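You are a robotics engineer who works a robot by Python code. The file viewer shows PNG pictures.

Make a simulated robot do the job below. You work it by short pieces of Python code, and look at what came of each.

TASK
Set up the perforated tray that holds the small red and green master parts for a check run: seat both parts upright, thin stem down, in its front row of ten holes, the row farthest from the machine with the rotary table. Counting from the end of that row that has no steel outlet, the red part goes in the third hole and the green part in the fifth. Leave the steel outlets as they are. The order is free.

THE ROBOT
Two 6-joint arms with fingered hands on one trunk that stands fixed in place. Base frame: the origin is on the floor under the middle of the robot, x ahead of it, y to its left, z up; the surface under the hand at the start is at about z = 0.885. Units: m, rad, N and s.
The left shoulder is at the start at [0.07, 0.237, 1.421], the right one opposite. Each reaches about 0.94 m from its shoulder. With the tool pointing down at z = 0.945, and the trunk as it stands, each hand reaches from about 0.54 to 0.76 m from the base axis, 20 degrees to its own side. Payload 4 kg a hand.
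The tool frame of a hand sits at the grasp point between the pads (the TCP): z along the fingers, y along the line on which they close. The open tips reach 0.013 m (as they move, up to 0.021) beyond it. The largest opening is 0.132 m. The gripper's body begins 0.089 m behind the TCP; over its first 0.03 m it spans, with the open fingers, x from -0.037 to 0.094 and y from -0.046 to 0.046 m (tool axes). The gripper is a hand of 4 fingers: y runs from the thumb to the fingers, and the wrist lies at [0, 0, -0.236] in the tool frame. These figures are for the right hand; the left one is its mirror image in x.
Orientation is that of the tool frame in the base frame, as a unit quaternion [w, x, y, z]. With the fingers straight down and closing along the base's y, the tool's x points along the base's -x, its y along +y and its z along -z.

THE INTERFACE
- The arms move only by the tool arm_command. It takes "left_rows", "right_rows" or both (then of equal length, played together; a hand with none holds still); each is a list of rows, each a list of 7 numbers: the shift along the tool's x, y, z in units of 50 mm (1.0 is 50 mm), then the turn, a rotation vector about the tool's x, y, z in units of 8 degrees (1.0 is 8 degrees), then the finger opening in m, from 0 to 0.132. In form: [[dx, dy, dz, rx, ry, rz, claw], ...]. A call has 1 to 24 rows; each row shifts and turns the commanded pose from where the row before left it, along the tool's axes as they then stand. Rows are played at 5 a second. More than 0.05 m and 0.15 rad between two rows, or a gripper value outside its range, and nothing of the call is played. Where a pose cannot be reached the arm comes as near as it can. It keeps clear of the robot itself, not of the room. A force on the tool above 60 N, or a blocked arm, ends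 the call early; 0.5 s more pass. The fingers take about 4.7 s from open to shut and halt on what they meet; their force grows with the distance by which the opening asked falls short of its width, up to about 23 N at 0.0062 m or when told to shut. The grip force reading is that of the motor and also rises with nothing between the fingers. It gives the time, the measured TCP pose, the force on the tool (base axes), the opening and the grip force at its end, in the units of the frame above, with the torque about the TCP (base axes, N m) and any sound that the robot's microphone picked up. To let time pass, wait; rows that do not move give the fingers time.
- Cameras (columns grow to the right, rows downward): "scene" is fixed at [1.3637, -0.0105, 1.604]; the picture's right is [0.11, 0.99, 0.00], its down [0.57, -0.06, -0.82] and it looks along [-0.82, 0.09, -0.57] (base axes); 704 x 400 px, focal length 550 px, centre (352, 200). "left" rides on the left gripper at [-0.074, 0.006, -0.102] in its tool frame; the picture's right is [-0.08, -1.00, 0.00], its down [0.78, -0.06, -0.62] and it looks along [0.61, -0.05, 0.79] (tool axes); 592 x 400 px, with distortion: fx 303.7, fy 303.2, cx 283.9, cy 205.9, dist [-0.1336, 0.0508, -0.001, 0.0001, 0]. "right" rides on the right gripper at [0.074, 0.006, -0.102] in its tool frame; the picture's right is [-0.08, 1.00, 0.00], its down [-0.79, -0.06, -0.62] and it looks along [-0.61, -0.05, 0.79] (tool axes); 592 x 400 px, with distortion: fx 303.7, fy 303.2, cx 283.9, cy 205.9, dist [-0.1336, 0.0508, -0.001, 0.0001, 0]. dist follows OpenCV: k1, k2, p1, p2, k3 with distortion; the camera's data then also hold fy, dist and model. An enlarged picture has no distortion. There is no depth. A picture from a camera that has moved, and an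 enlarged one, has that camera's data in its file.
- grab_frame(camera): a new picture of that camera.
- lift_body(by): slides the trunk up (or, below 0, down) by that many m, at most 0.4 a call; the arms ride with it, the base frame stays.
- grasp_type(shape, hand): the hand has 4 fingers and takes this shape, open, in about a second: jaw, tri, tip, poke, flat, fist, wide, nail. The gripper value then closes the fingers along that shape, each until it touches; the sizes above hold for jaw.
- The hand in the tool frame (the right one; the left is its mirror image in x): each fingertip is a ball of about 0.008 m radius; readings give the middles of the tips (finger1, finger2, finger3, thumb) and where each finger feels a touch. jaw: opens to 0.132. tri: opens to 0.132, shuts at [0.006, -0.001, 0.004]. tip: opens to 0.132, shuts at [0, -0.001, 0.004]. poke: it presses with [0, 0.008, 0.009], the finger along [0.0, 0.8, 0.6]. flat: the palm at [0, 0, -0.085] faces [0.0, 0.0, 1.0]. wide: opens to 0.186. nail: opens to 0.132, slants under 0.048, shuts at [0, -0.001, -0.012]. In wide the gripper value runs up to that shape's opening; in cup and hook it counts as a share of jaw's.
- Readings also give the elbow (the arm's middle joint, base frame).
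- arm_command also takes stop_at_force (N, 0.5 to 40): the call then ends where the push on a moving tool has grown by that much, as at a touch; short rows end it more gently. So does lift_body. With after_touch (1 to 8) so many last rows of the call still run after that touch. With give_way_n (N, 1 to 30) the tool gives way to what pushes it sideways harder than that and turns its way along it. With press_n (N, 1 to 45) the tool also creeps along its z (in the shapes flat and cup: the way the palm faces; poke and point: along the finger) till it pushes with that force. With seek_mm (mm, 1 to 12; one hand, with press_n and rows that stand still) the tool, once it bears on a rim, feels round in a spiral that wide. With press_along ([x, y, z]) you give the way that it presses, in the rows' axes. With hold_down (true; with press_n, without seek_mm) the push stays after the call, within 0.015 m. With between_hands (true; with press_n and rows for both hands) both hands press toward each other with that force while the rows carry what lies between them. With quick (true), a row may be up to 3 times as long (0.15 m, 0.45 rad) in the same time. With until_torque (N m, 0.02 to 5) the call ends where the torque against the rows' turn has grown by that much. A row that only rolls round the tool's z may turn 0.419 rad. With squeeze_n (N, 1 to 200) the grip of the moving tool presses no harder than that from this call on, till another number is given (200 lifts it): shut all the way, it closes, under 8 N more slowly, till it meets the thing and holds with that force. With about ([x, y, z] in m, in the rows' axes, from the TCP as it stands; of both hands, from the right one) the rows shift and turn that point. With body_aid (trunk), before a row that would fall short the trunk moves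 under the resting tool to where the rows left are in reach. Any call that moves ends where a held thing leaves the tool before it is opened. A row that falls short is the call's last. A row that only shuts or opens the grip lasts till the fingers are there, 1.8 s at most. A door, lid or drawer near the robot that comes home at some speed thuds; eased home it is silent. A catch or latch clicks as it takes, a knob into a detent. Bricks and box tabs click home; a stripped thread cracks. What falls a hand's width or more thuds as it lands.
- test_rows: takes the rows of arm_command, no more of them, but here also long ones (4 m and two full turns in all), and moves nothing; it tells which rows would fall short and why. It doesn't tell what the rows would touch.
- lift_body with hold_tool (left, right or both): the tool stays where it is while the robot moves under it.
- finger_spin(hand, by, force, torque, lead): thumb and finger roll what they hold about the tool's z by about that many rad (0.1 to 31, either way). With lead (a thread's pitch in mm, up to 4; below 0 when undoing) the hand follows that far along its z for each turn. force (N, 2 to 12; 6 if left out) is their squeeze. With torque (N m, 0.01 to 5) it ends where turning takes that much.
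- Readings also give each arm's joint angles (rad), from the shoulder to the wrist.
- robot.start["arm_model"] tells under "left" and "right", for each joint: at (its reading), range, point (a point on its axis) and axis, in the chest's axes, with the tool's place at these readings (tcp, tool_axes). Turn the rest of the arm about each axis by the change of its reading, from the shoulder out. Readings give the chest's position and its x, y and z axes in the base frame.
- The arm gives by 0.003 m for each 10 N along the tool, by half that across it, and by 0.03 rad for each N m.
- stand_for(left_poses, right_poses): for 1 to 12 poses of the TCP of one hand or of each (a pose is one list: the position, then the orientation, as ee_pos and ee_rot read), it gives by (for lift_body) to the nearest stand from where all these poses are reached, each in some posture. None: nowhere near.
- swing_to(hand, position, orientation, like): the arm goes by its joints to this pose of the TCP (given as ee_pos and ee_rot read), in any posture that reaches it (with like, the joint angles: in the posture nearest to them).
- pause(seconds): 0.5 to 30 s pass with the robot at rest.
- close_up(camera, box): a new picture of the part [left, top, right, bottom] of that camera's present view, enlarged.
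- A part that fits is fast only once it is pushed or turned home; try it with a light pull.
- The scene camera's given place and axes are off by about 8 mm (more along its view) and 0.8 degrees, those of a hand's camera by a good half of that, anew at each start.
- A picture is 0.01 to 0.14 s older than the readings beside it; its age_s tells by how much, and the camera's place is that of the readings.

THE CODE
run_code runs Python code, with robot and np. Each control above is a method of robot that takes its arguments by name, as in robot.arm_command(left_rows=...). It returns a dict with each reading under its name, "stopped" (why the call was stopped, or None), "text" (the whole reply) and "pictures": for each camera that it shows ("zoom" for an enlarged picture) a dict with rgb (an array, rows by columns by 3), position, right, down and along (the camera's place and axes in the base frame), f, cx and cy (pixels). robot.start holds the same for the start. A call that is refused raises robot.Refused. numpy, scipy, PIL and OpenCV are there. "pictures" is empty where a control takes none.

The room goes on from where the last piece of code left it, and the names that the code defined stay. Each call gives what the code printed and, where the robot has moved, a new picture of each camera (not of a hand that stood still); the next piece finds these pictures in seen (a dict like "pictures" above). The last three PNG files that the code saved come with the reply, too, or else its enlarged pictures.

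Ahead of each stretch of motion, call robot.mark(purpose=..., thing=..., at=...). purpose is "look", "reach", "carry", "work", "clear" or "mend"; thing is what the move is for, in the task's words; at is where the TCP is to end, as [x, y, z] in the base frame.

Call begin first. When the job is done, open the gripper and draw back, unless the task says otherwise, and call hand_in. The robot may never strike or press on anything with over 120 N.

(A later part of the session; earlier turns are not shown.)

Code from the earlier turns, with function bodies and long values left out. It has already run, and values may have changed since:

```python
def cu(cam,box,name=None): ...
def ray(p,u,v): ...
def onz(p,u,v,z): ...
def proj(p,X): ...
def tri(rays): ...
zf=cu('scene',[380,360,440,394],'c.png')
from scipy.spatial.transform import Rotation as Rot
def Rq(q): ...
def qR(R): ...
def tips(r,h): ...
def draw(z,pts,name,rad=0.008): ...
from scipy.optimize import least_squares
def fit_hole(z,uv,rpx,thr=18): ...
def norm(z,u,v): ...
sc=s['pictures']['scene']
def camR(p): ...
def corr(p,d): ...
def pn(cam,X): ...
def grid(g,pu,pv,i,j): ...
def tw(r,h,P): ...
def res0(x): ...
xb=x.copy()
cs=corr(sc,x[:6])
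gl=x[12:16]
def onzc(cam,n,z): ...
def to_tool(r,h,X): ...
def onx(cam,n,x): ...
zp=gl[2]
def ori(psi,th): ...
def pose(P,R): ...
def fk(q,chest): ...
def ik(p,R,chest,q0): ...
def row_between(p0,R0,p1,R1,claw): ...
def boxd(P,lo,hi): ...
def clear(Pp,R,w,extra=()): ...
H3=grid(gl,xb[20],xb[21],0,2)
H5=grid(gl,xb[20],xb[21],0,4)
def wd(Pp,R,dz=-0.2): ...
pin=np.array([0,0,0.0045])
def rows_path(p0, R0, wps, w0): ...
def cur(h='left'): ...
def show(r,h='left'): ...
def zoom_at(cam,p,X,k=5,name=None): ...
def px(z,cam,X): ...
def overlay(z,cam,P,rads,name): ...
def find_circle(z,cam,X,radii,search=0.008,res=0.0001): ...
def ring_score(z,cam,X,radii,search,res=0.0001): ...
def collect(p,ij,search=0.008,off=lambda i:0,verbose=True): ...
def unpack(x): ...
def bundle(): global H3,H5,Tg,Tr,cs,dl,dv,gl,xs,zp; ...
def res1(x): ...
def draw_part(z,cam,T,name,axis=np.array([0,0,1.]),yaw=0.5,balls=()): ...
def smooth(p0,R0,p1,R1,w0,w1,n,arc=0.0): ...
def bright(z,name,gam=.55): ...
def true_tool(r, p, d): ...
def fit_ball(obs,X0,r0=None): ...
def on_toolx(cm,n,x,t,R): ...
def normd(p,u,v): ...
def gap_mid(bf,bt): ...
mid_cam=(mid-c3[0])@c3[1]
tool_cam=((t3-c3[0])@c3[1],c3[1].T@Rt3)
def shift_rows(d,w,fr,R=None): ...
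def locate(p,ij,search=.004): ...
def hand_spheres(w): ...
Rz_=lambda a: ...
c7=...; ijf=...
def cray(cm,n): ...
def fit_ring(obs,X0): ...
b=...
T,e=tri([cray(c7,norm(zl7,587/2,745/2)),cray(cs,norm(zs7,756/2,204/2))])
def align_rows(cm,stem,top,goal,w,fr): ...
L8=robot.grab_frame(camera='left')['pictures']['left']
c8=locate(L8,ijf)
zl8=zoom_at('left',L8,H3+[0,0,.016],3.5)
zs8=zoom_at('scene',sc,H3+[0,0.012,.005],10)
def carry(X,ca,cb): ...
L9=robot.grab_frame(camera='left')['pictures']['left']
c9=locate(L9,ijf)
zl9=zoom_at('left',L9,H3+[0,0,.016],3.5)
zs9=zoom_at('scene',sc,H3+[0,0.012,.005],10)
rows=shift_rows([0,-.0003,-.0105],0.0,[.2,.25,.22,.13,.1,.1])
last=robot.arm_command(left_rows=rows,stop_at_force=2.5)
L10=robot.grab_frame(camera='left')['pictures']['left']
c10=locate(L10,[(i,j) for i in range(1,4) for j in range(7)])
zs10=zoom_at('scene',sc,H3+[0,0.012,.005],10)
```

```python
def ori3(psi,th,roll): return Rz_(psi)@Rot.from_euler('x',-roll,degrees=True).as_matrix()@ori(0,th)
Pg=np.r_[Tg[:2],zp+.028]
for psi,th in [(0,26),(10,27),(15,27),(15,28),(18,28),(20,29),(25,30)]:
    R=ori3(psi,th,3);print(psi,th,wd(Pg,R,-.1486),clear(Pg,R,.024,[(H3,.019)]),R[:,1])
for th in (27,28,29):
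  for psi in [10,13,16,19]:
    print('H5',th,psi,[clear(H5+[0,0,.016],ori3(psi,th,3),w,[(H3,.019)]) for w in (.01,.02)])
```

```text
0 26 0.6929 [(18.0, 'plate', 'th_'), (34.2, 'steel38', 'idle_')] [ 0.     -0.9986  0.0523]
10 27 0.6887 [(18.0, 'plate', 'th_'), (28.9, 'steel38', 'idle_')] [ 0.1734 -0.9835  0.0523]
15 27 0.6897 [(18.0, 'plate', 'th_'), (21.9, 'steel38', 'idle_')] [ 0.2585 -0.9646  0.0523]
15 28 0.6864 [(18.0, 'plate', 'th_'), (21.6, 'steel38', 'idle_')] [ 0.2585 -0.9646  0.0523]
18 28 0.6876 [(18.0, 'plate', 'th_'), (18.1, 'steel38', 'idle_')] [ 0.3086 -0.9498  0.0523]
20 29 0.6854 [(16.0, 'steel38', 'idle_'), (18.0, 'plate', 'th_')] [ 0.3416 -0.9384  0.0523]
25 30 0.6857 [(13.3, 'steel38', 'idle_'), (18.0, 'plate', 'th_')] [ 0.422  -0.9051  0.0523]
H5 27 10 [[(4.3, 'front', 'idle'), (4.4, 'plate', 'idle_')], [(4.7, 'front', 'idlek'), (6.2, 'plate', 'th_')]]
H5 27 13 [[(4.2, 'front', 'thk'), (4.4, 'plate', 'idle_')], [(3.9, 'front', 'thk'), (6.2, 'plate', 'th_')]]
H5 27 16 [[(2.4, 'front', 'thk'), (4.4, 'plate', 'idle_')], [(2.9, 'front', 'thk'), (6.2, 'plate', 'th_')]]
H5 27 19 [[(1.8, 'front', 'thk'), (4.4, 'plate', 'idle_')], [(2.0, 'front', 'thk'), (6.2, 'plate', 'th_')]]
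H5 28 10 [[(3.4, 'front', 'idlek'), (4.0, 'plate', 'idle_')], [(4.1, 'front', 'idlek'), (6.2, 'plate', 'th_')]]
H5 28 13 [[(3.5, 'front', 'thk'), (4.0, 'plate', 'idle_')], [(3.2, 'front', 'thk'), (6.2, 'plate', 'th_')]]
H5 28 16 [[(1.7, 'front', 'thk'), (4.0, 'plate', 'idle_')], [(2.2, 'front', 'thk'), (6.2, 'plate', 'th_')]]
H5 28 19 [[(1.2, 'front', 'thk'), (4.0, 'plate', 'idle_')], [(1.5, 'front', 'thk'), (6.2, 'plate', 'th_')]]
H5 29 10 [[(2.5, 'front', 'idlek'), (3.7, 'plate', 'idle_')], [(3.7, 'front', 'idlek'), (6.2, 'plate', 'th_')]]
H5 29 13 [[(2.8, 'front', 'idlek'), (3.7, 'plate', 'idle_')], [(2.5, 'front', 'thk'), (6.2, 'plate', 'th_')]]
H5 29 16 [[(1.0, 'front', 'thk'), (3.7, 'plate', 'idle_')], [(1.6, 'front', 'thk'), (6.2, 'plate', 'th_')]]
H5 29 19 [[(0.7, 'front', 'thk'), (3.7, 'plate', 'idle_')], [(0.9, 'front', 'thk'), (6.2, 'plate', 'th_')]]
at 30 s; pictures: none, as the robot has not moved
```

```python
p0,R0=cur()
robot.mark(purpose='clear',thing='red master part',at=[float(v) for v in p0+[0,0,.022]])
last=robot.arm_command(left_rows=[[0,0,0,0,0,0,.025]]+shift_rows([0.001,0,.022],.025,[.15,.35,.5]));show(last)
p0,R0=cur();Rg_=ori3(15,27,2)
mid_tool=(mid_cam-tool_cam[0])@tool_cam[1];print(mid_tool)
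pt=np.r_[Tg[:2],zp+.041]-Rg_@mid_tool
W=smooth(p0,R0,pt,Rg_,.025,.025,11,arc=.016)
print(min(clear(p+R@pin,R,w,[(Tg,.03),(H3,.019)])[0] for p,R,w,_ in W))
rows=rows_path(p0,R0,W,.025);t=robot.test_rows(left_rows=rows);print(t['text'])
if t['text'].startswith('every') and last['stopped'] is None:
    robot.mark(purpose='reach',thing='green master part',at=[float(v) for v in pt-[0,0,.013]])
    last=robot.arm_command(left_rows=rows);show(last)
    ijg=[(i,j) for i in range(1,5) for j in range(7)]
    L11=robot.grab_frame(camera='left')['pictures']['left'];c11=locate(L11,ijg)
    print('mid-target',(c11[0]+c11[1]@mid_cam-Pg)*1000)
    zl11=zoom_at('left',L11,Tg+[0,0,.003],3.3);zs11=zoom_at('scene',sc,Tg+[0,0,.005],11);bright(zl11,'a.png');bright(zs11,'b.png')
```

```text
time: 31.6
left_ee_pos: [0.7207, 0.2671, 1.0074]
left_ee_rot: [0.009, 0.977, 0.14, 0.159]
left_ft_force: [0.0, 0.5, 0.1]
left_moment: [-0.06, -0.01, 0.01]
left_gripper_width: 0.025
left_gripper_force: 0.0
left_shape: tip
left_fingertips: [[-0.0229, 0.1031, -0.0125], [0.0006, 0.0206, 0.0051], [0.0228, 0.102, -0.0117], [0.0004, -0.0227, 0.0037]]
left_joint angles: [0.824, 0.052, 0.0, 1.389, 0.021, -1.892, -1.307]
left_elbow: [0.352, 0.2549, 1.0556]
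left joints allow a turn about the tool's z of: [1.571, -4.189]
trunk travel left (down, up): [-0.754, 0.186]
chest position: [0.0009, -0.0002, 1.2727]
stopped None
[-0.0012 -0.0016  0.0041]
(5.2, 'part0', 'th_')
every row is in reach
left fingertips at the last pose, as now bent (base frame): [[0.867, 0.143, 1.017], [0.874, 0.229, 1.009], [0.907, 0.155, 1.037], [0.862, 0.271, 1.008]]
time: 34.1
left_ee_pos: [0.8652, 0.2483, 1.0119]
left_ee_rot: [-0.014, 0.963, 0.133, 0.232]
left_ft_force: [-0.1, 0.2, -0.1]
left_moment: [0.0, -0.03, -0.01]
left_gripper_width: 0.025
left_gripper_force: 0.2
left_shape: tip
left_fingertips: [[-0.0232, 0.1024, -0.0117], [0.0006, 0.0206, 0.0051], [0.0228, 0.102, -0.0117], [0.0004, -0.0227, 0.0037]]
left_joint angles: [1.239, -0.014, 0.0, 0.532, -0.103, -1.311, -1.283]
left_elbow: [0.42, 0.2309, 1.1841]
left joints allow a turn about the tool's z of: [1.571, -4.189]
trunk travel left (down, up): [-0.754, 0.186]
chest position: [0.001, -0.0003, 1.2727]
stopped None
locate 15 2.4 [ 0.2536  0.9412  0.6961  0.4879 -0.2257  0.6983]
mid-target [ 1.3366 -0.605  13.3192]
at 34 s; pictures: scene, left, a.png, b.png
```

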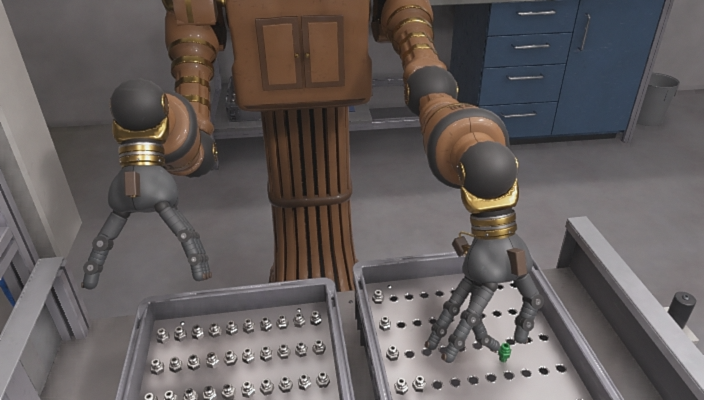

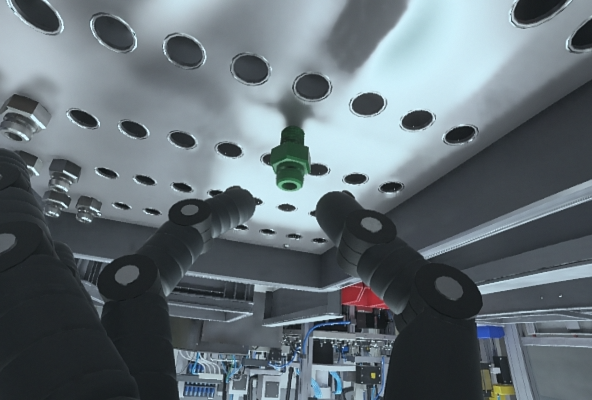

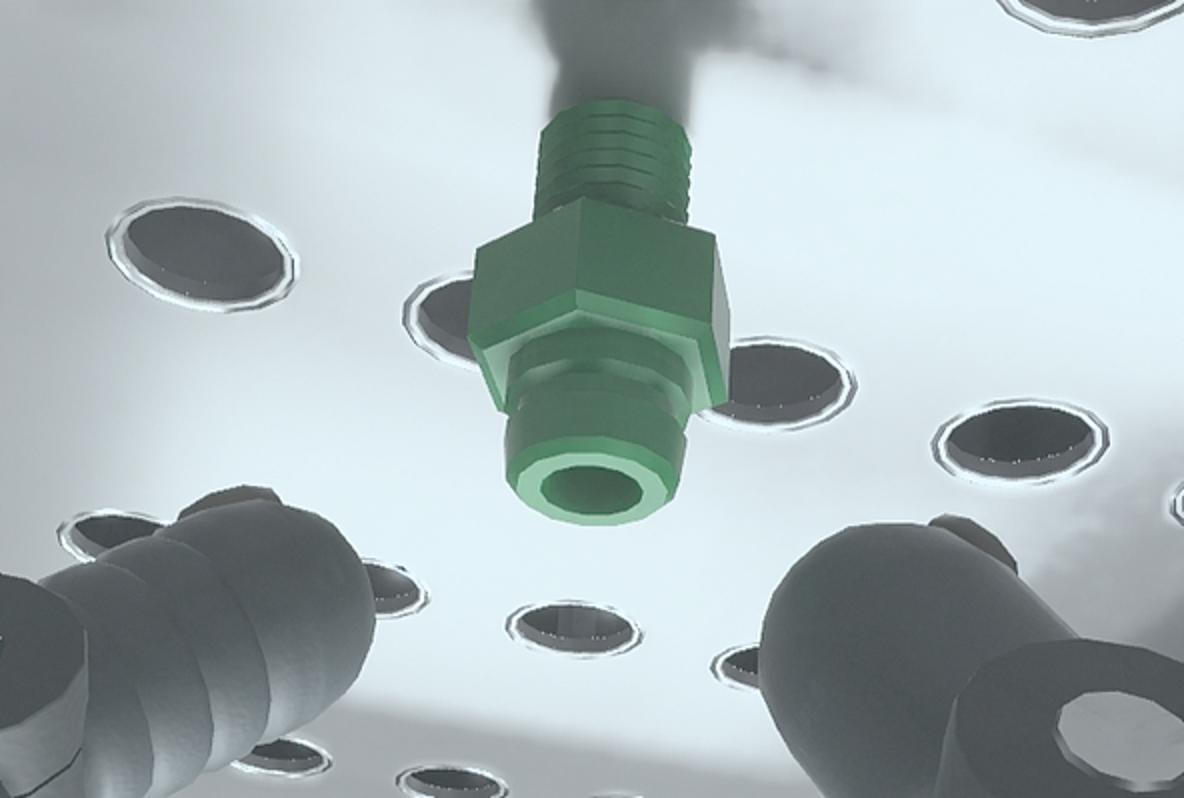

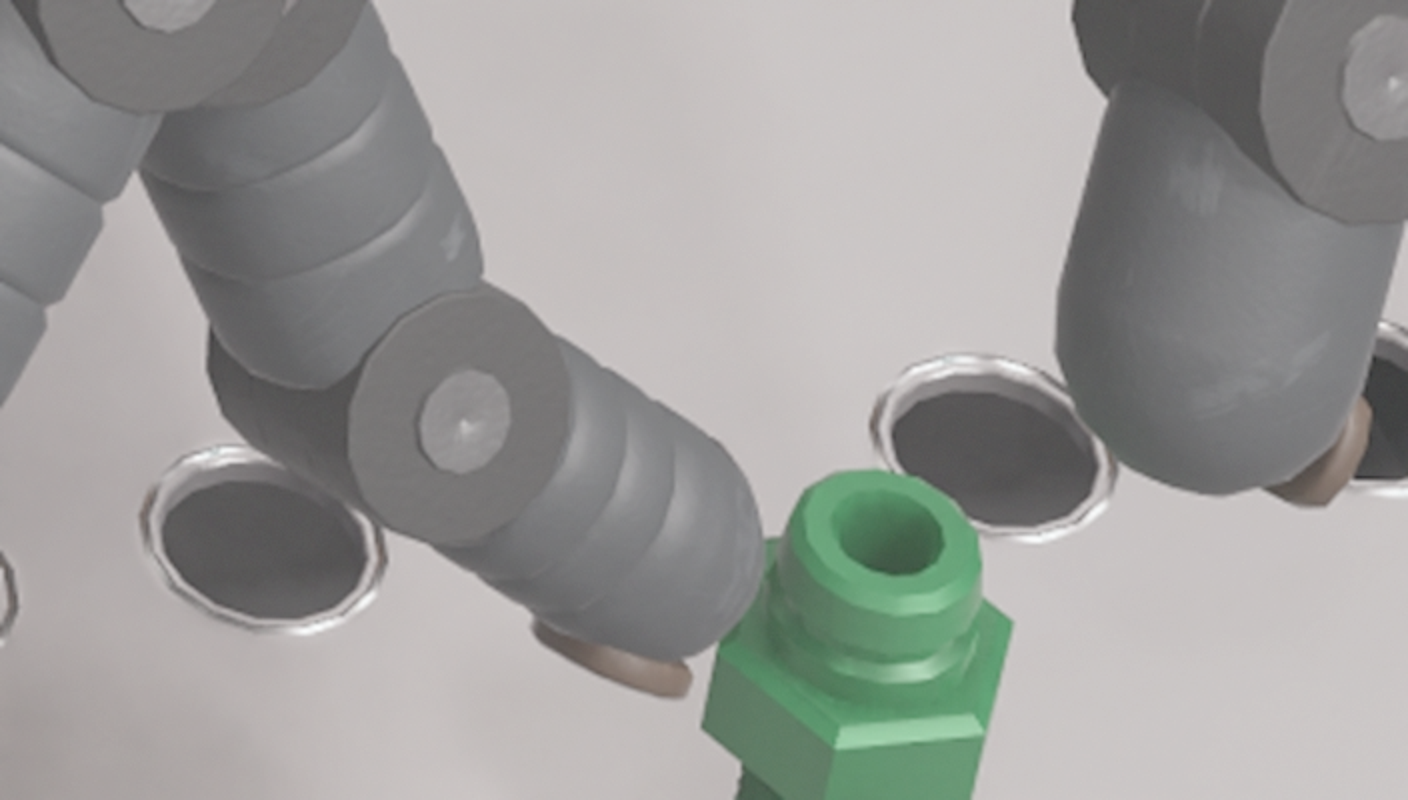

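```python
Tg2,e=tri([cray(c11,norm(zl11,593/2,489.5/2)),cray(cs,norm(zs11,889/2,532/2))]);print((Tg2-Tg)*1000,e)
ax=(T-b[:3])/np.linalg.norm(T-b[:3]);hold_cam=(T-ax*.0025-c7[0])@c7[1]
print('hold-mid in tool',(hold_cam-mid_cam)@tool_cam[1]*1000)
ref_cam=mid_cam+tool_cam[1]@np.array([0,-.0007,0])
d=Pg-(c11[0]+c11[1]@ref_cam);print(d*1000)
rows=shift_rows([d[0],d[1],d[2]*.5],.025,[.4,.6])+shift_rows([0,0,d[2]*.5],.021,[.6,.3,.1])
last=robot.arm_command(left_rows=rows,squeeze_n=6);show(last)
L12=robot.grab_frame(camera='left')['pictures']['left'];c12=locate(L12,ijg)
print('ref-target',(c12[0]+c12[1]@ref_cam-Pg)*1000)
zl12=zoom_at('left',L12,Tg-[0,0,.008],3.5);zs12=zoom_at('scene',sc,Tg-[0,0,.005],11);bright(zl12,'a.png');bright(zs12,'b.png')
```

```text
[ 0.0147  0.0903 -0.1753] [np.float64(3.7698060533658134e-05), np.float64(3.769806053381028e-05)]
hold-mid in tool [-0.5138 -0.9082  1.0201]
[ -1.1537  -0.0702 -13.2961]
time: 35.6
left_ee_pos: [0.8658, 0.249, 0.9992]
left_ee_rot: [-0.014, 0.963, 0.133, 0.232]
left_ft_force: [0.3, 0.0, 0.2]
left_moment: [-0.02, 0.04, 0.0]
left_gripper_width: 0.0189
left_gripper_force: 0.0
left_shape: tip
left_fingertips: [[-0.023, 0.1013, -0.0111], [0.0001, 0.0183, 0.0051], [0.023, 0.1028, -0.0127], [0.0003, -0.0198, 0.0041]]
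left_joint angles: [1.229, -0.014, 0.0, 0.517, -0.103, -1.286, -1.279]
left_elbow: [0.4162, 0.2323, 1.1823]
left joints allow a turn about the tool's z of: [1.571, -4.189]
trunk travel left (down, up): [-0.754, 0.186]
chest position: [0.0009, -0.0001, 1.2727]
stopped None
locate 13 1.6 [0.6873 0.362  0.6205 0.4706 1.1105 0.3298]
ref-target [1.1428 0.3156 1.0919]
at 36 s; pictures: scene, left, a.png, b.png
```

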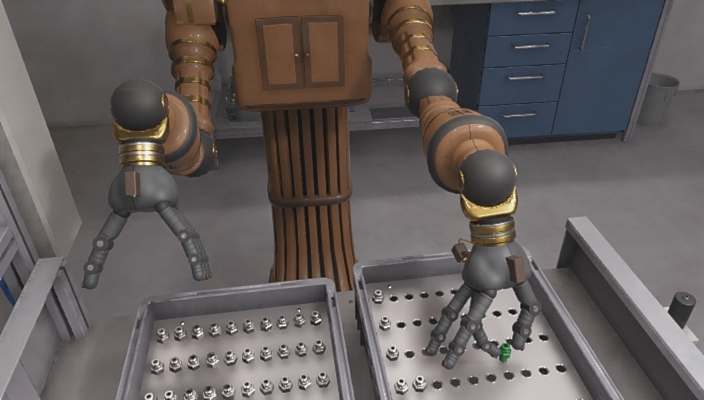

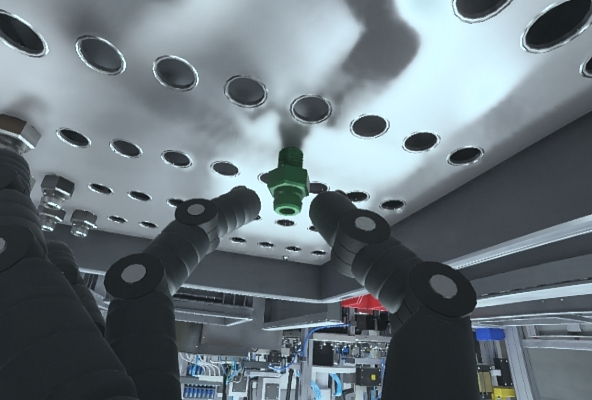

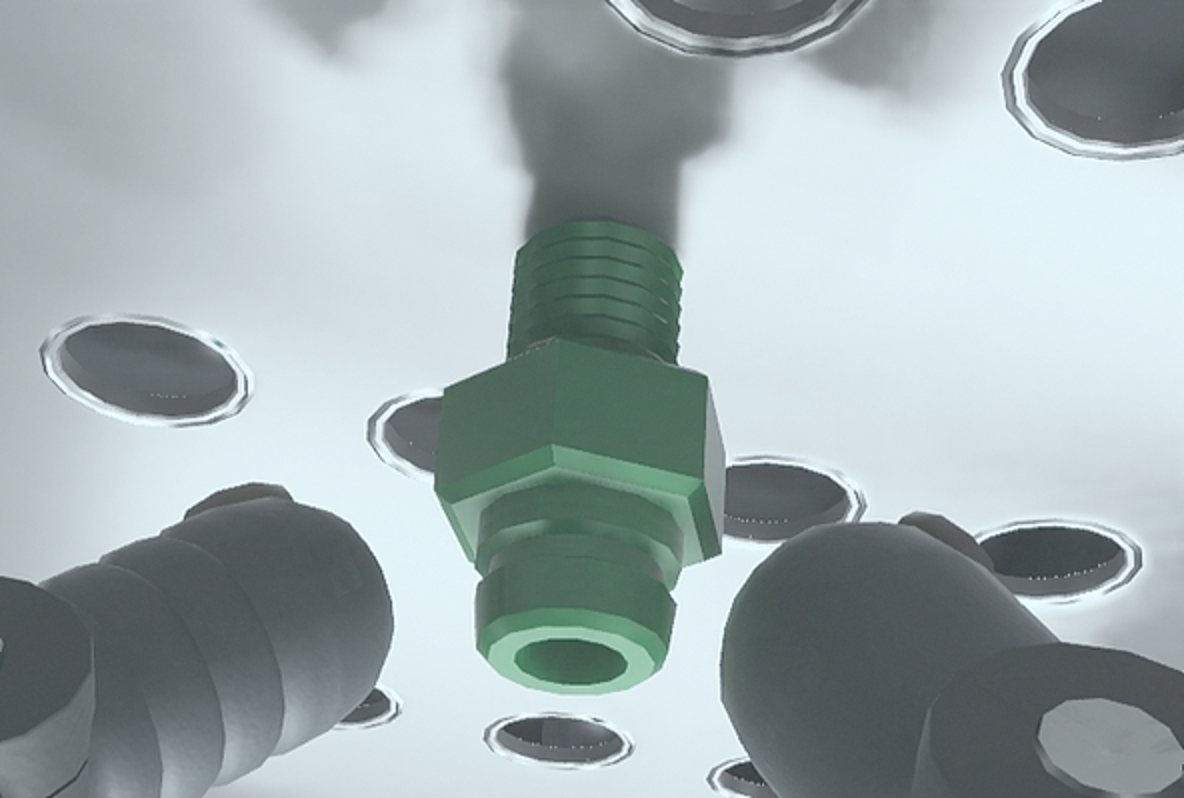

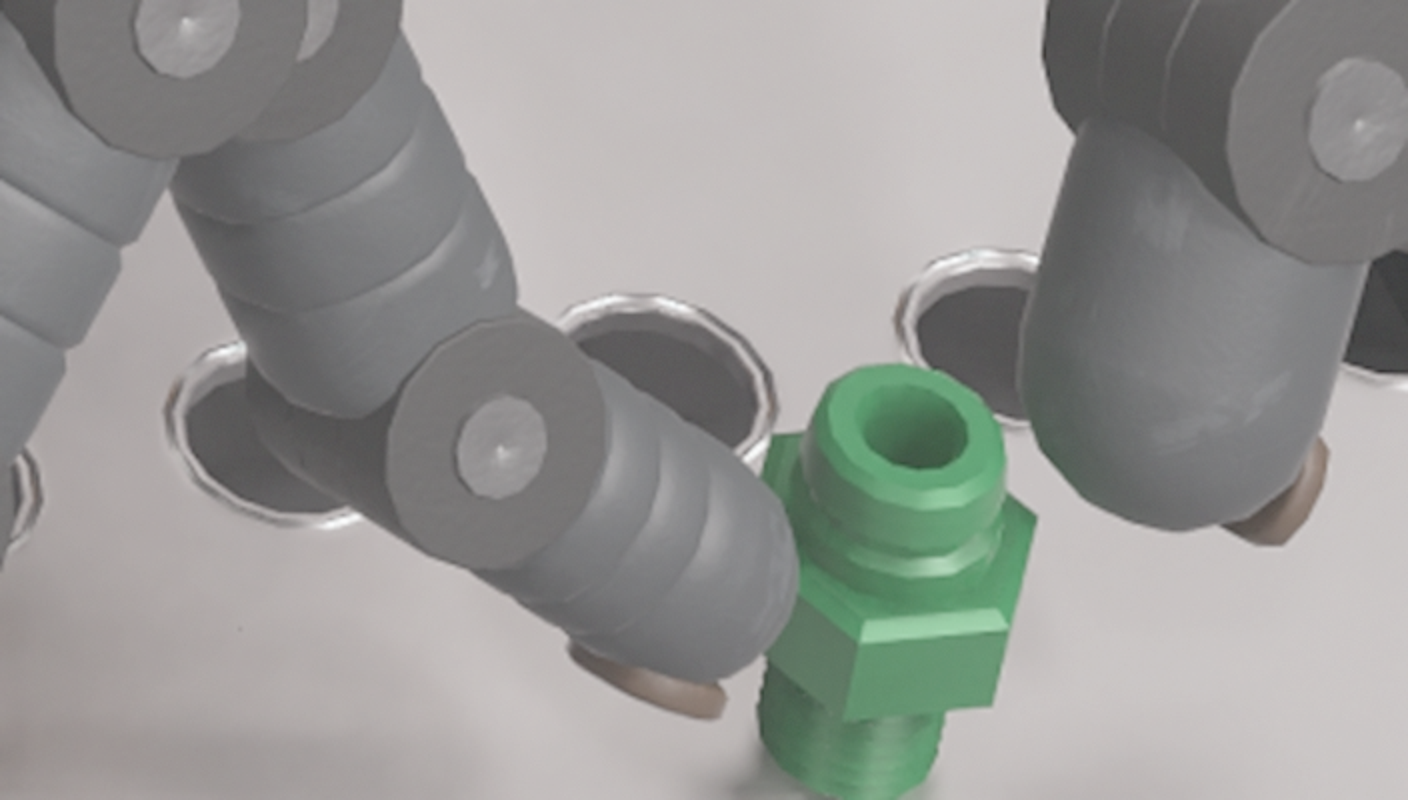

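```python
last=robot.arm_command(left_rows=shift_rows([-.0012,-.0002,-.0009],.021,[.7,.3]),squeeze_n=6)
L13=robot.grab_frame(camera='left')['pictures']['left'];c13=locate(L13,ijg)
err=(c13[0]+c13[1]@ref_cam-Pg)@ori(15,0)*1000;print('err fwd,side,down',err)
if abs(err[0])<.7 and abs(err[1])<1.0 and abs(err[2])<.9:
    last=robot.arm_command(left_rows=[[0,0,0,0,0,0,0.0]]*2,squeeze_n=6);show(last)
    L13=robot.grab_frame(camera='left')['pictures']['left'];c13=locate(L13,ijg)
    print((c13[0]+c13[1]@ref_cam-Pg)@ori(15,0)*1000)
zl13=zoom_at('left',L13,Tg-[0,0,.008],3.5);zs13=zoom_at('scene',sc,Tg-[0,0,.01],11);bright(zl13,'a.png');bright(zs13,'b.png')
```

```text
locate 13 2.5 [ 0.3524  0.4206  1.665  -0.1123  0.8133 -0.372 ]
err fwd,side,down [-0.3984 -0.6128 -1.0723]
at 37 s; pictures: scene, a.png, b.png
```

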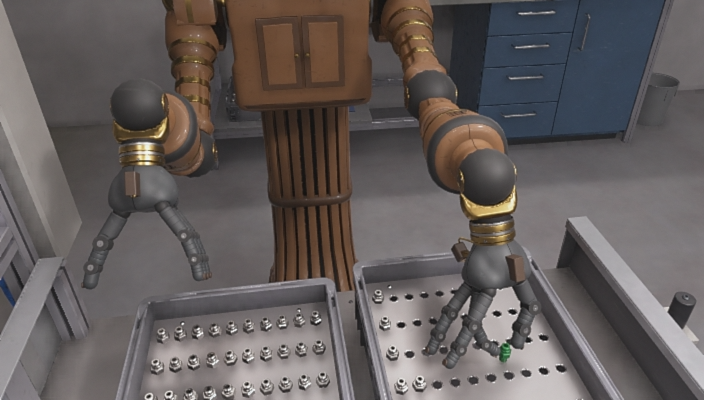

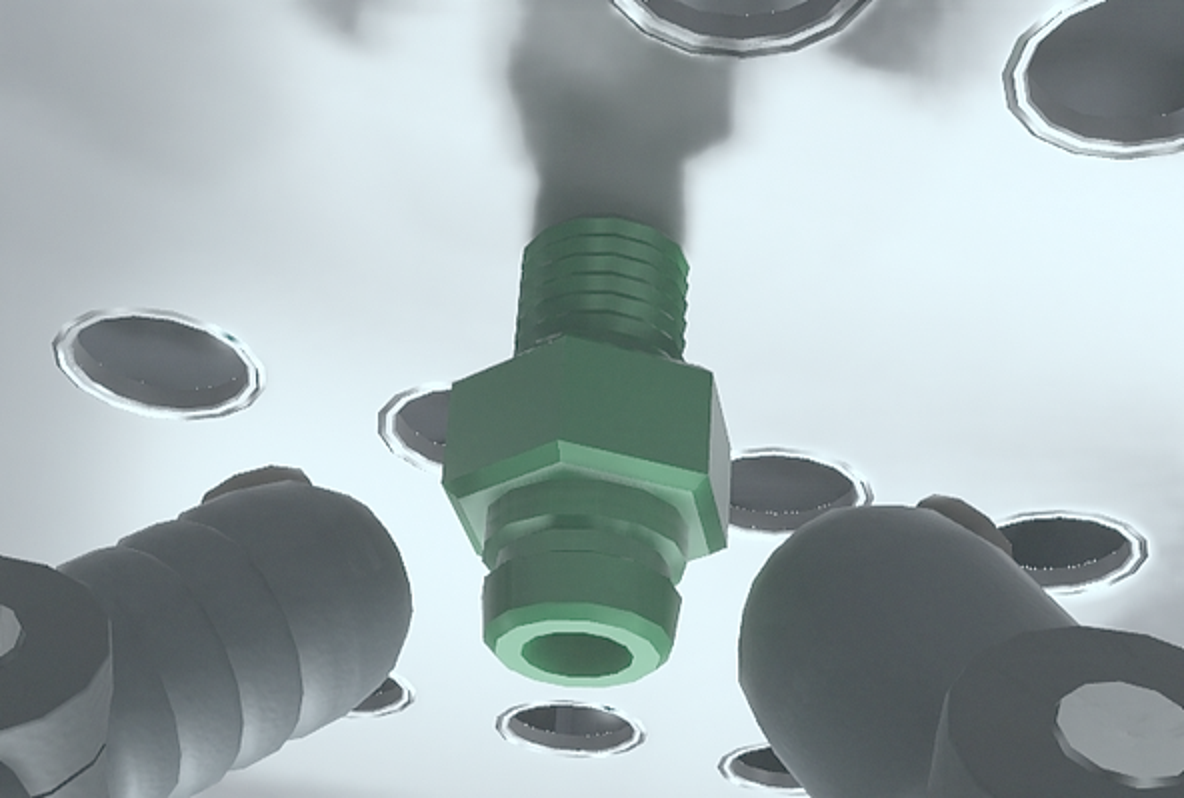

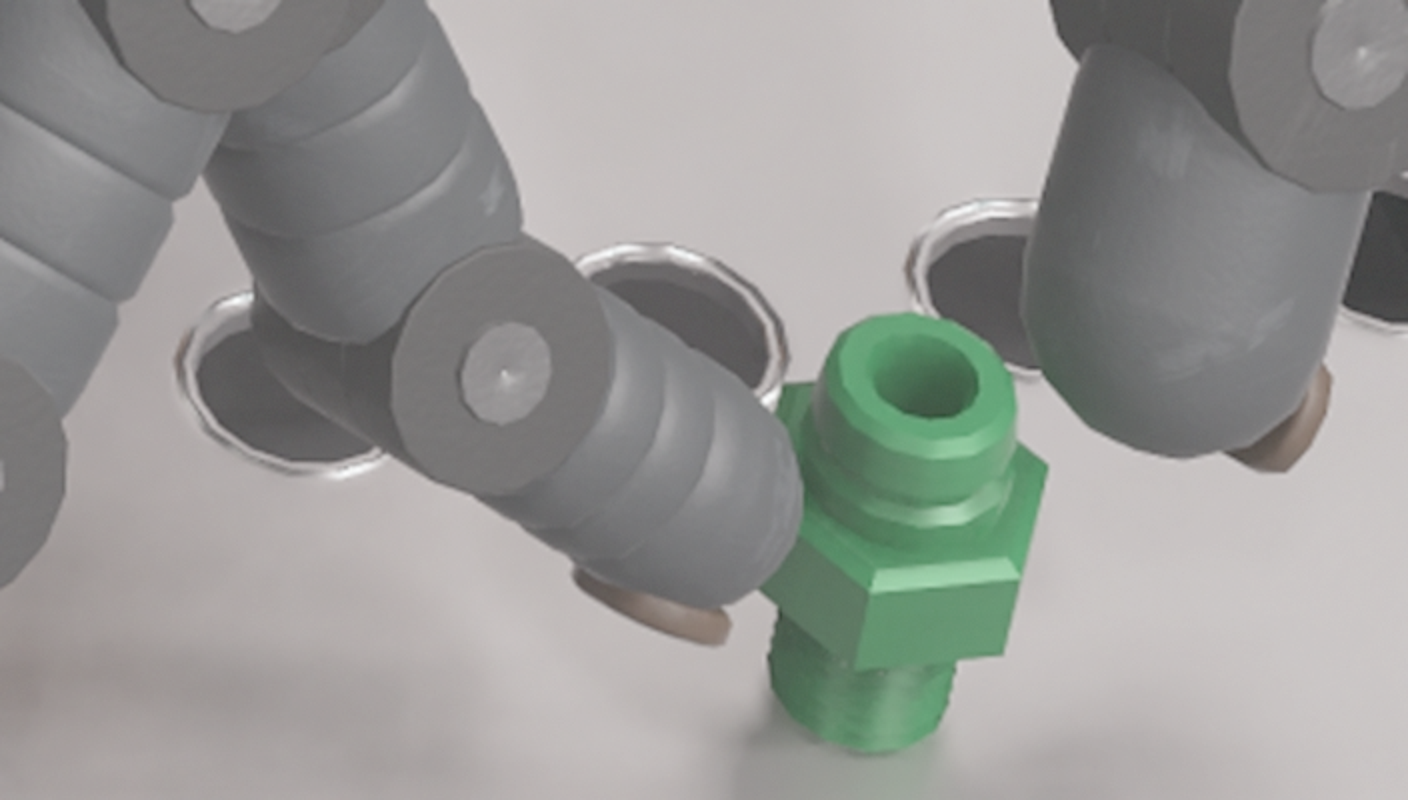

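```python
bf,e=fit_ball([(c13,zl13,[(320,488),(352,498),(380,522),(402,560),(412,600),(408,630),(392,675)]),(cs,zs13,[(760,400),(790,435),(802,475),(803,510),(790,555),(758,590),(715,606)])],Pg-[0,.018,0]);print((bf[:3]-np.r_[Tg[:2],zp])@ori(15,0)*1000,bf[3],e.round(2))
bt,e=fit_ball([(c13,zl13,[(880,505),(838,509),(792,535),(753,583),(741,630),(739,675),(755,720)]),(cs,zs13,[(1026,270),(1025,310),(1042,372),(1088,426),(1138,451),(1190,457),(1232,447)])],Pg+[0,.02,0]);print((bt[:3]-np.r_[Tg[:2],zp])@ori(15,0)*1000,bt[3],e.round(2))
```

```text
[  0.6984  18.1276 -28.1317] 0.007551687329394589 [-0.01  0.14  0.03 -0.11 -0.04 -0.12  0.11 -0.08  0.08 -0.01 -0.    0.09  0.05 -0.15]
[ -0.1833 -19.2032 -27.8148] 0.0091208315435258 [-0.04  0.15  0.06  0.03 -0.13  0.07  0.1  -0.01 -0.12 -0.05  0.01  0.01 -0.   -0.08]
at 37 s; pictures: none, as the robot has not moved
```

```python
last=robot.arm_command(left_rows=[[0,0,0,0,0,0,0.0]]*2,squeeze_n=6);show(last)
L14=robot.grab_frame(camera='left')['pictures']['left'];c14=locate(L14,ijg)
print((c14[0]+c14[1]@ref_cam-Pg)@ori(15,0)*1000)
zl14=zoom_at('left',L14,Tg-[0,0,.008],3.5);zs14=zoom_at('scene',sc,Tg-[0,0,.01],11);bright(zl14,'a.png');bright(zs14,'b.png')
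```

```text
time: 38.4
left_ee_pos: [0.8638, 0.2483, 0.9986]
left_ee_rot: [-0.014, 0.963, 0.133, 0.232]
left_ft_force: [0.8, -0.4, -0.2]
left_mean force: [0.07, -0.01, 0.21]
left_moment: [0.03, 0.01, 0.0]
left_gripper_width: 0.007
left_gripper_force: 6.2
left_shape: tip
left_fingertips: [[-0.0227, 0.0918, -0.0039], [-0.0002, 0.0135, 0.0047], [0.0229, 0.0888, -0.002], [-0.0004, -0.0121, 0.0041]]
left_touch: [-, [-0.0005, 0.0065, 0.0044], -, [0.0001, -0.0065, 0.0051]]
left_joint angles: [1.215, -0.014, 0.0, 0.546, -0.103, -1.3, -1.283]
left_elbow: [0.4152, 0.2309, 1.1773]
left joints allow a turn about the tool's z of: [1.571, -4.189]
trunk travel left (down, up): [-0.754, 0.186]
chest position: [0.0009, -0.0001, 1.2727]
stopped None
locate 15 3.2 [ 0.4561  0.4685  1.5826  0.0618  0.6136 -0.6936]
[-0.6193 -0.7443 -0.7242]
at 38 s; pictures: scene, left, a.png, b.png
```

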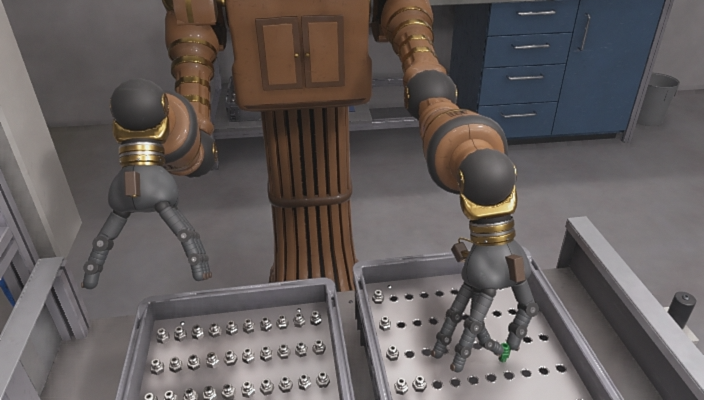

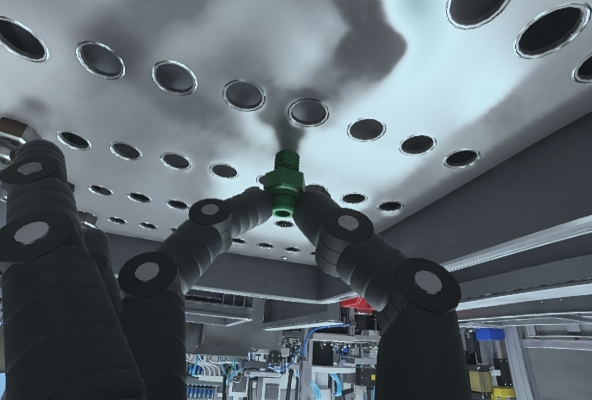

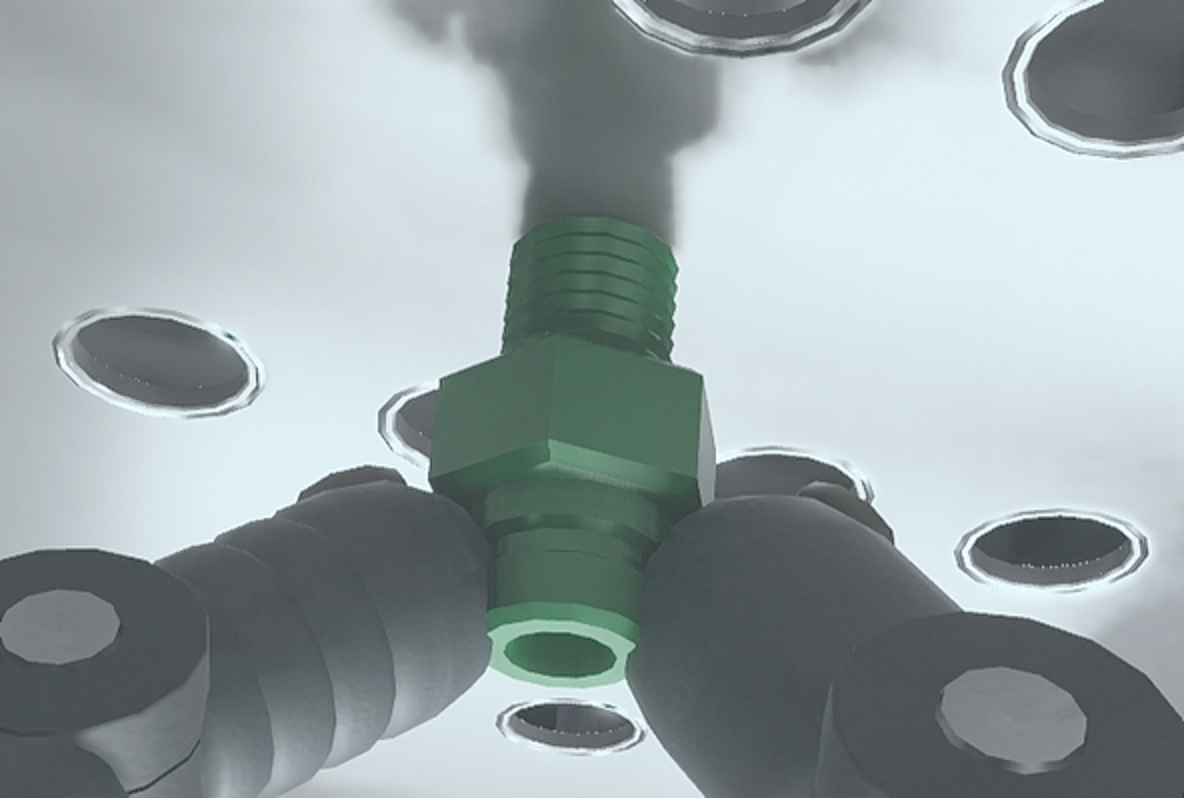

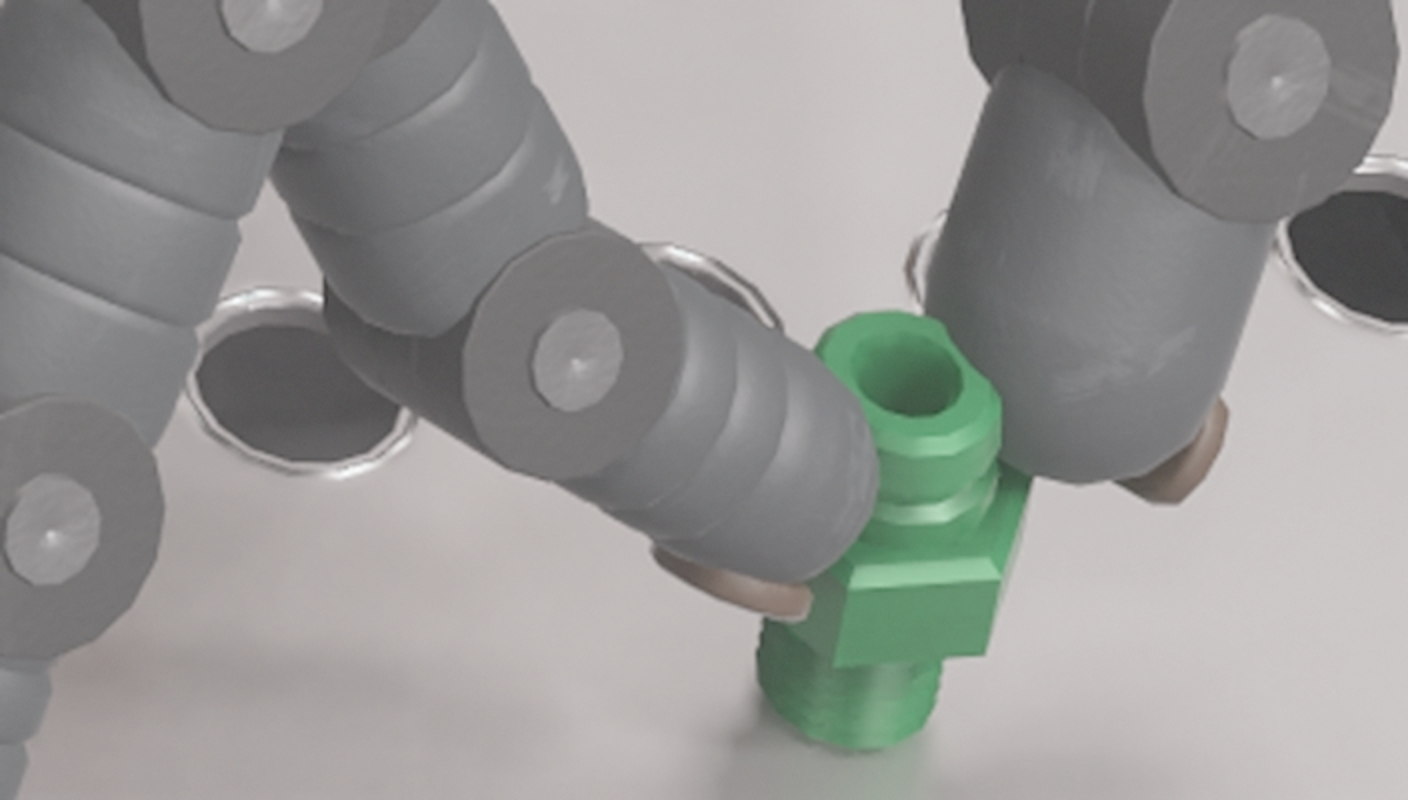

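```python
p0,R0=cur()
off=R0.T@(np.r_[Tg[:2]+[.0001,-.0007],zp]-p0)
R1=Rz_(-4)@R0;p1=H5+[0,0,.005]-R1@off
print('heading',np.degrees(np.arctan2(R1[0,1],-R1[1,1])))
W=[(p0+[0,0,.002],R0,0,1),(p0+[0,0,.007],R0,0,1)]+smooth(p0+[0,0,.013],R0,p1+[0,0,.003],R1,0,0,11,arc=.012)+[(p1,R1,0,1)]
print(min(clear(p+R@pin,R,.012,[(H3,.019)])[0] for p,R,w,_ in W))
rows=rows_path(p0,R0,W,0.0);t=robot.test_rows(left_rows=rows);print(t['text'])
if t['text'].startswith('every'):
    robot.mark(purpose='carry',thing='green master part',at=[float(v) for v in p1-[0,0,.0165]])
    last=robot.arm_command(left_rows=rows);show(last);print(p1)
    ij5=[(i,j) for i in range(4) for j in range(9) if (i,j) not in [(0,2),(0,4),(3,8)]]
    L15=robot.grab_frame(camera='left')['pictures']['left'];c15=locate(L15,ij5)
    zl15=zoom_at('left',L15,H5+[0,0,.02],3.5);zs15=zoom_at('scene',sc,H5+[0,0.012,.008],10);bright(zl15,'a.png');bright(zs15,'b.png')
```

```text
heading 11.251444719124814
(12.1, 'front', 'idlek')
every row is in reach
left fingertips at the last pose, as now bent (base frame): [[0.716, 0.122, 0.999], [0.725, 0.205, 0.999], [0.757, 0.134, 1.018], [0.72, 0.229, 0.999]]
time: 41.5
left_ee_pos: [0.7207, 0.2166, 1.0038]
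left_ee_rot: [-0.006, 0.967, 0.098, 0.234]
left_ft_force: [-0.1, -1.0, 1.0]
left_moment: [-0.01, -0.03, 0.04]
left_gripper_width: 0.0069
left_gripper_force: 5.2
left_shape: tip
left_fingertips: [[-0.0233, 0.0794, 0.0046], [-0.0002, 0.0135, 0.0047], [0.0226, 0.0775, 0.0048], [-0.0004, -0.0121, 0.0041]]
left_touch: [-, [0.0004, 0.0069, 0.0054], -, [-0.0008, -0.0046, 0.0048]]
left_joint angles: [0.719, -0.08, 0.0, 1.532, -0.138, -1.784, -1.391]
left_elbow: [0.3274, 0.2088, 1.0227]
left joints allow a turn about the tool's z of: [1.571, -4.363]
trunk travel left (down, up): [-0.754, 0.186]
chest position: [0.0009, -0.0002, 1.2727]
stopped None
[0.7206 0.2166 1.0036]
locate 11 5.9 [ 0.5047 -0.0907  0.5167  0.5211  0.039   0.4151]
at 42 s; pictures: scene, left, a.png, b.png
```

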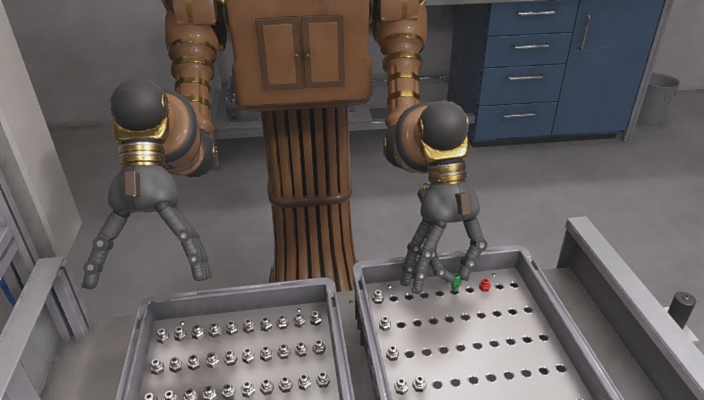

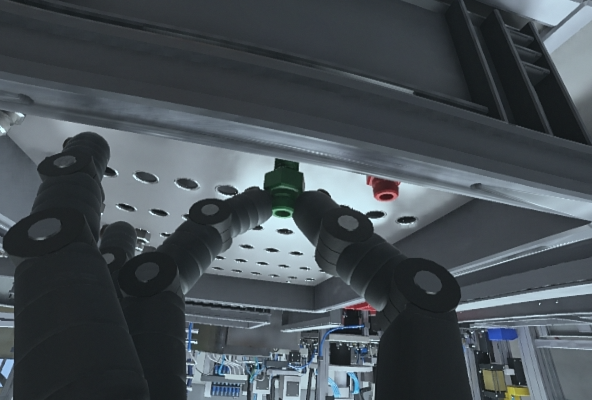

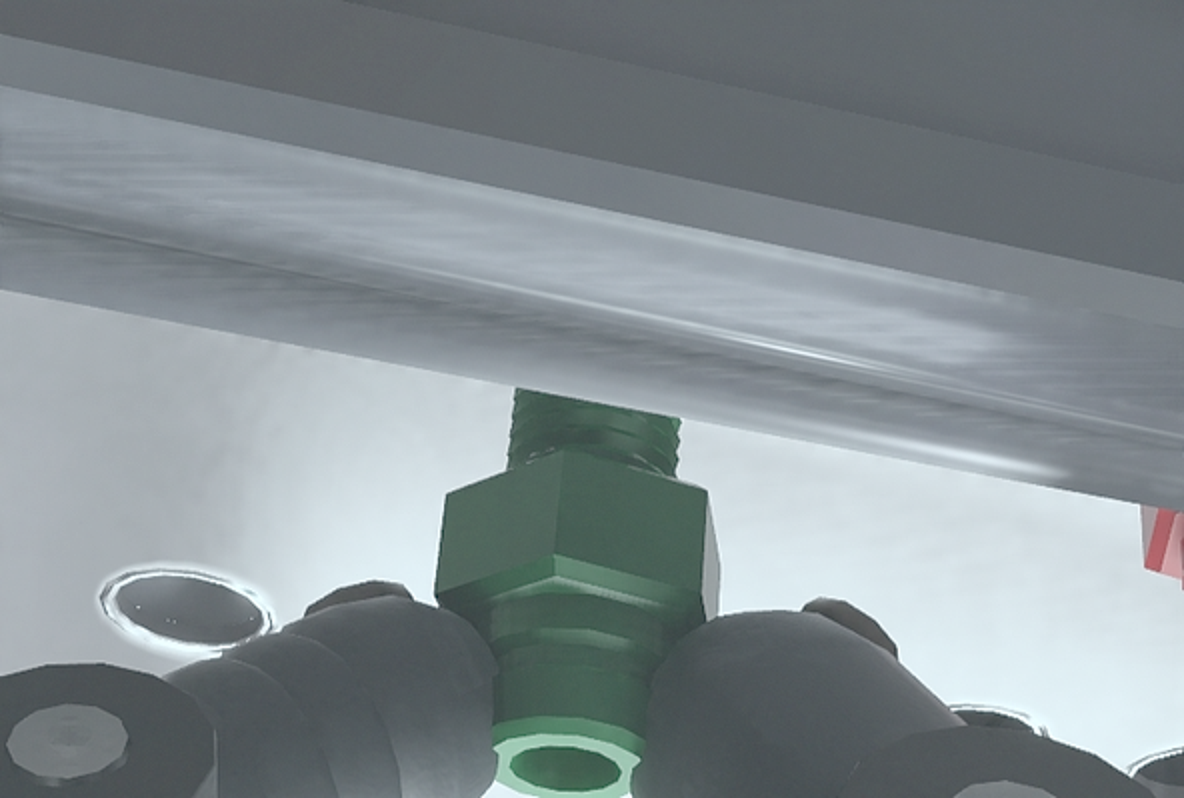

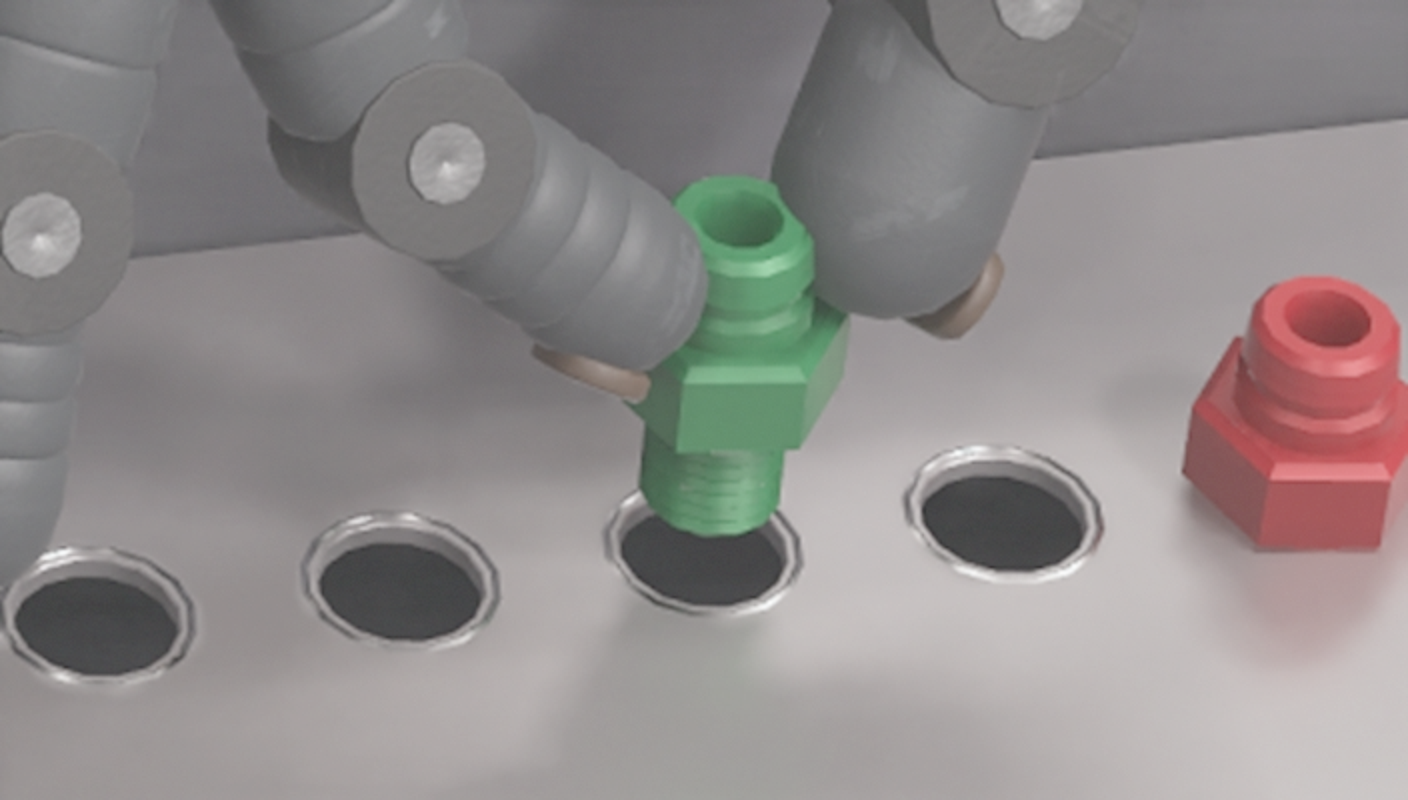

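```python
bg,e=fit_ring([(c14,zl14,[(513,250),(530,230),(560,217),(595,214),(640,223),(665,242),(678,265)]),(cs,zs14,[(757,660),(770,708),(810,738),(860,750),(910,738),(938,700)])],np.r_[Tg[:2],zp]);print((bg[:3]-np.r_[Tg[:2],zp])*1000,bg[3],e.round(2))
T14,e=tri([cray(c14,norm(zl14,560/2,655/2)),cray(cs,norm(zs14,909/2,374/2))]);print((T14-np.r_[Tg[:2],zp])*1000,e)
sb,st=carry(bg[:3],c14,c15),carry(T14,c14,c15);print('carried stem',(sb-H5)*1000,'top',(st-H5)*1000)
T15,e=tri([cray(c15,norm(zl15,565/2,769/2)),cray(cs,norm(zs15,739/2,218/2))]);print('top',(T15-H5)*1000,e)
def stem_scene(z,U,h):
    Q=np.array([onzc(cs,norm(z,u/2,w/2),h)[:2] for u,w in U])
    o=least_squares(lambda v:(np.linalg.norm(Q-v,axis=1)-.0057)*1000,H5[:2],x_scale=.001);return np.r_[o.x,h],o.fun
S15,e=stem_scene(zs15,[(641,490),(655,515),(685,531),(715,535),(755,528),(778,505)],T15[2]-.029);print('stem',(S15-H5)*1000,e.round(2))
t15=c15[0]+c15[1]@tool_cam[0];R15=c15[1]@tool_cam[1]
print('idle tip',(t15+R15@np.array(last['left_fingertips'][0])-H5)*1000,'pinch',(t15+R15@pin-H5)*1000)
print('idle k',on_toolx(c15,normd(L15,44,228),-.034,t15,R15),on_toolx(c15,normd(L15,65,160),-.0335,t15,R15))
print('thumb k',on_toolx(c15,normd(L15,427,281),-.013,t15,R15),on_toolx(c15,normd(L15,348,222),-.012,t15,R15))
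for dz in (.010,.013,.015,.0165): print(dz,clear(t15+R15@pin-[0,0,dz],R15,.01,[(H3,.019)]))
zz=cu('scene',[385,215,525,310]);bright(zz,'a.png',.8)
```

```text
[ 0.0346 -0.7815  0.9712] 0.005703089119340483 [-0.03 -0.1  -0.02  0.02  0.11 -0.12  0.01 -0.04  0.16  0.04 -0.05 -0.09  0.1 ]
[ 0.0737 -1.0225 30.3462] [np.float64(8.36370880386486e-05), np.float64(8.363708803869813e-05)]
carried stem [0.1352 0.1517 6.1242] top [ 0.1577 -0.1038 35.4992]
top [-0.4303 -0.301  35.7554] [np.float64(7.502568719732818e-05), np.float64(7.502568719720154e-05)]
stem [-0.1085 -0.0562  6.7554] [-0.13  0.12  0.07 -0.11 -0.02  0.01]
idle tip [ -3.9876 -82.6836  26.0832] pinch [ 1.0511 -0.4771 34.0815]
idle k [-0.034   0.0573 -0.0489] [-0.0335  0.0705 -0.0179]
thumb k [-0.013  -0.0437 -0.041 ] [-0.012  -0.0235 -0.0141]
0.01 [(9.0, 'front', 'idlek'), (10.9, 'plate', 'idle_')]
0.013 [(7.9, 'plate', 'idle_'), (8.4, 'front', 'idlek')]
0.015 [(5.9, 'plate', 'idle_'), (6.4, 'front', 'idlek')]
0.0165 [(4.4, 'plate', 'idle_'), (5.0, 'front', 'idlek')]
at 42 s; pictures: a.png
```

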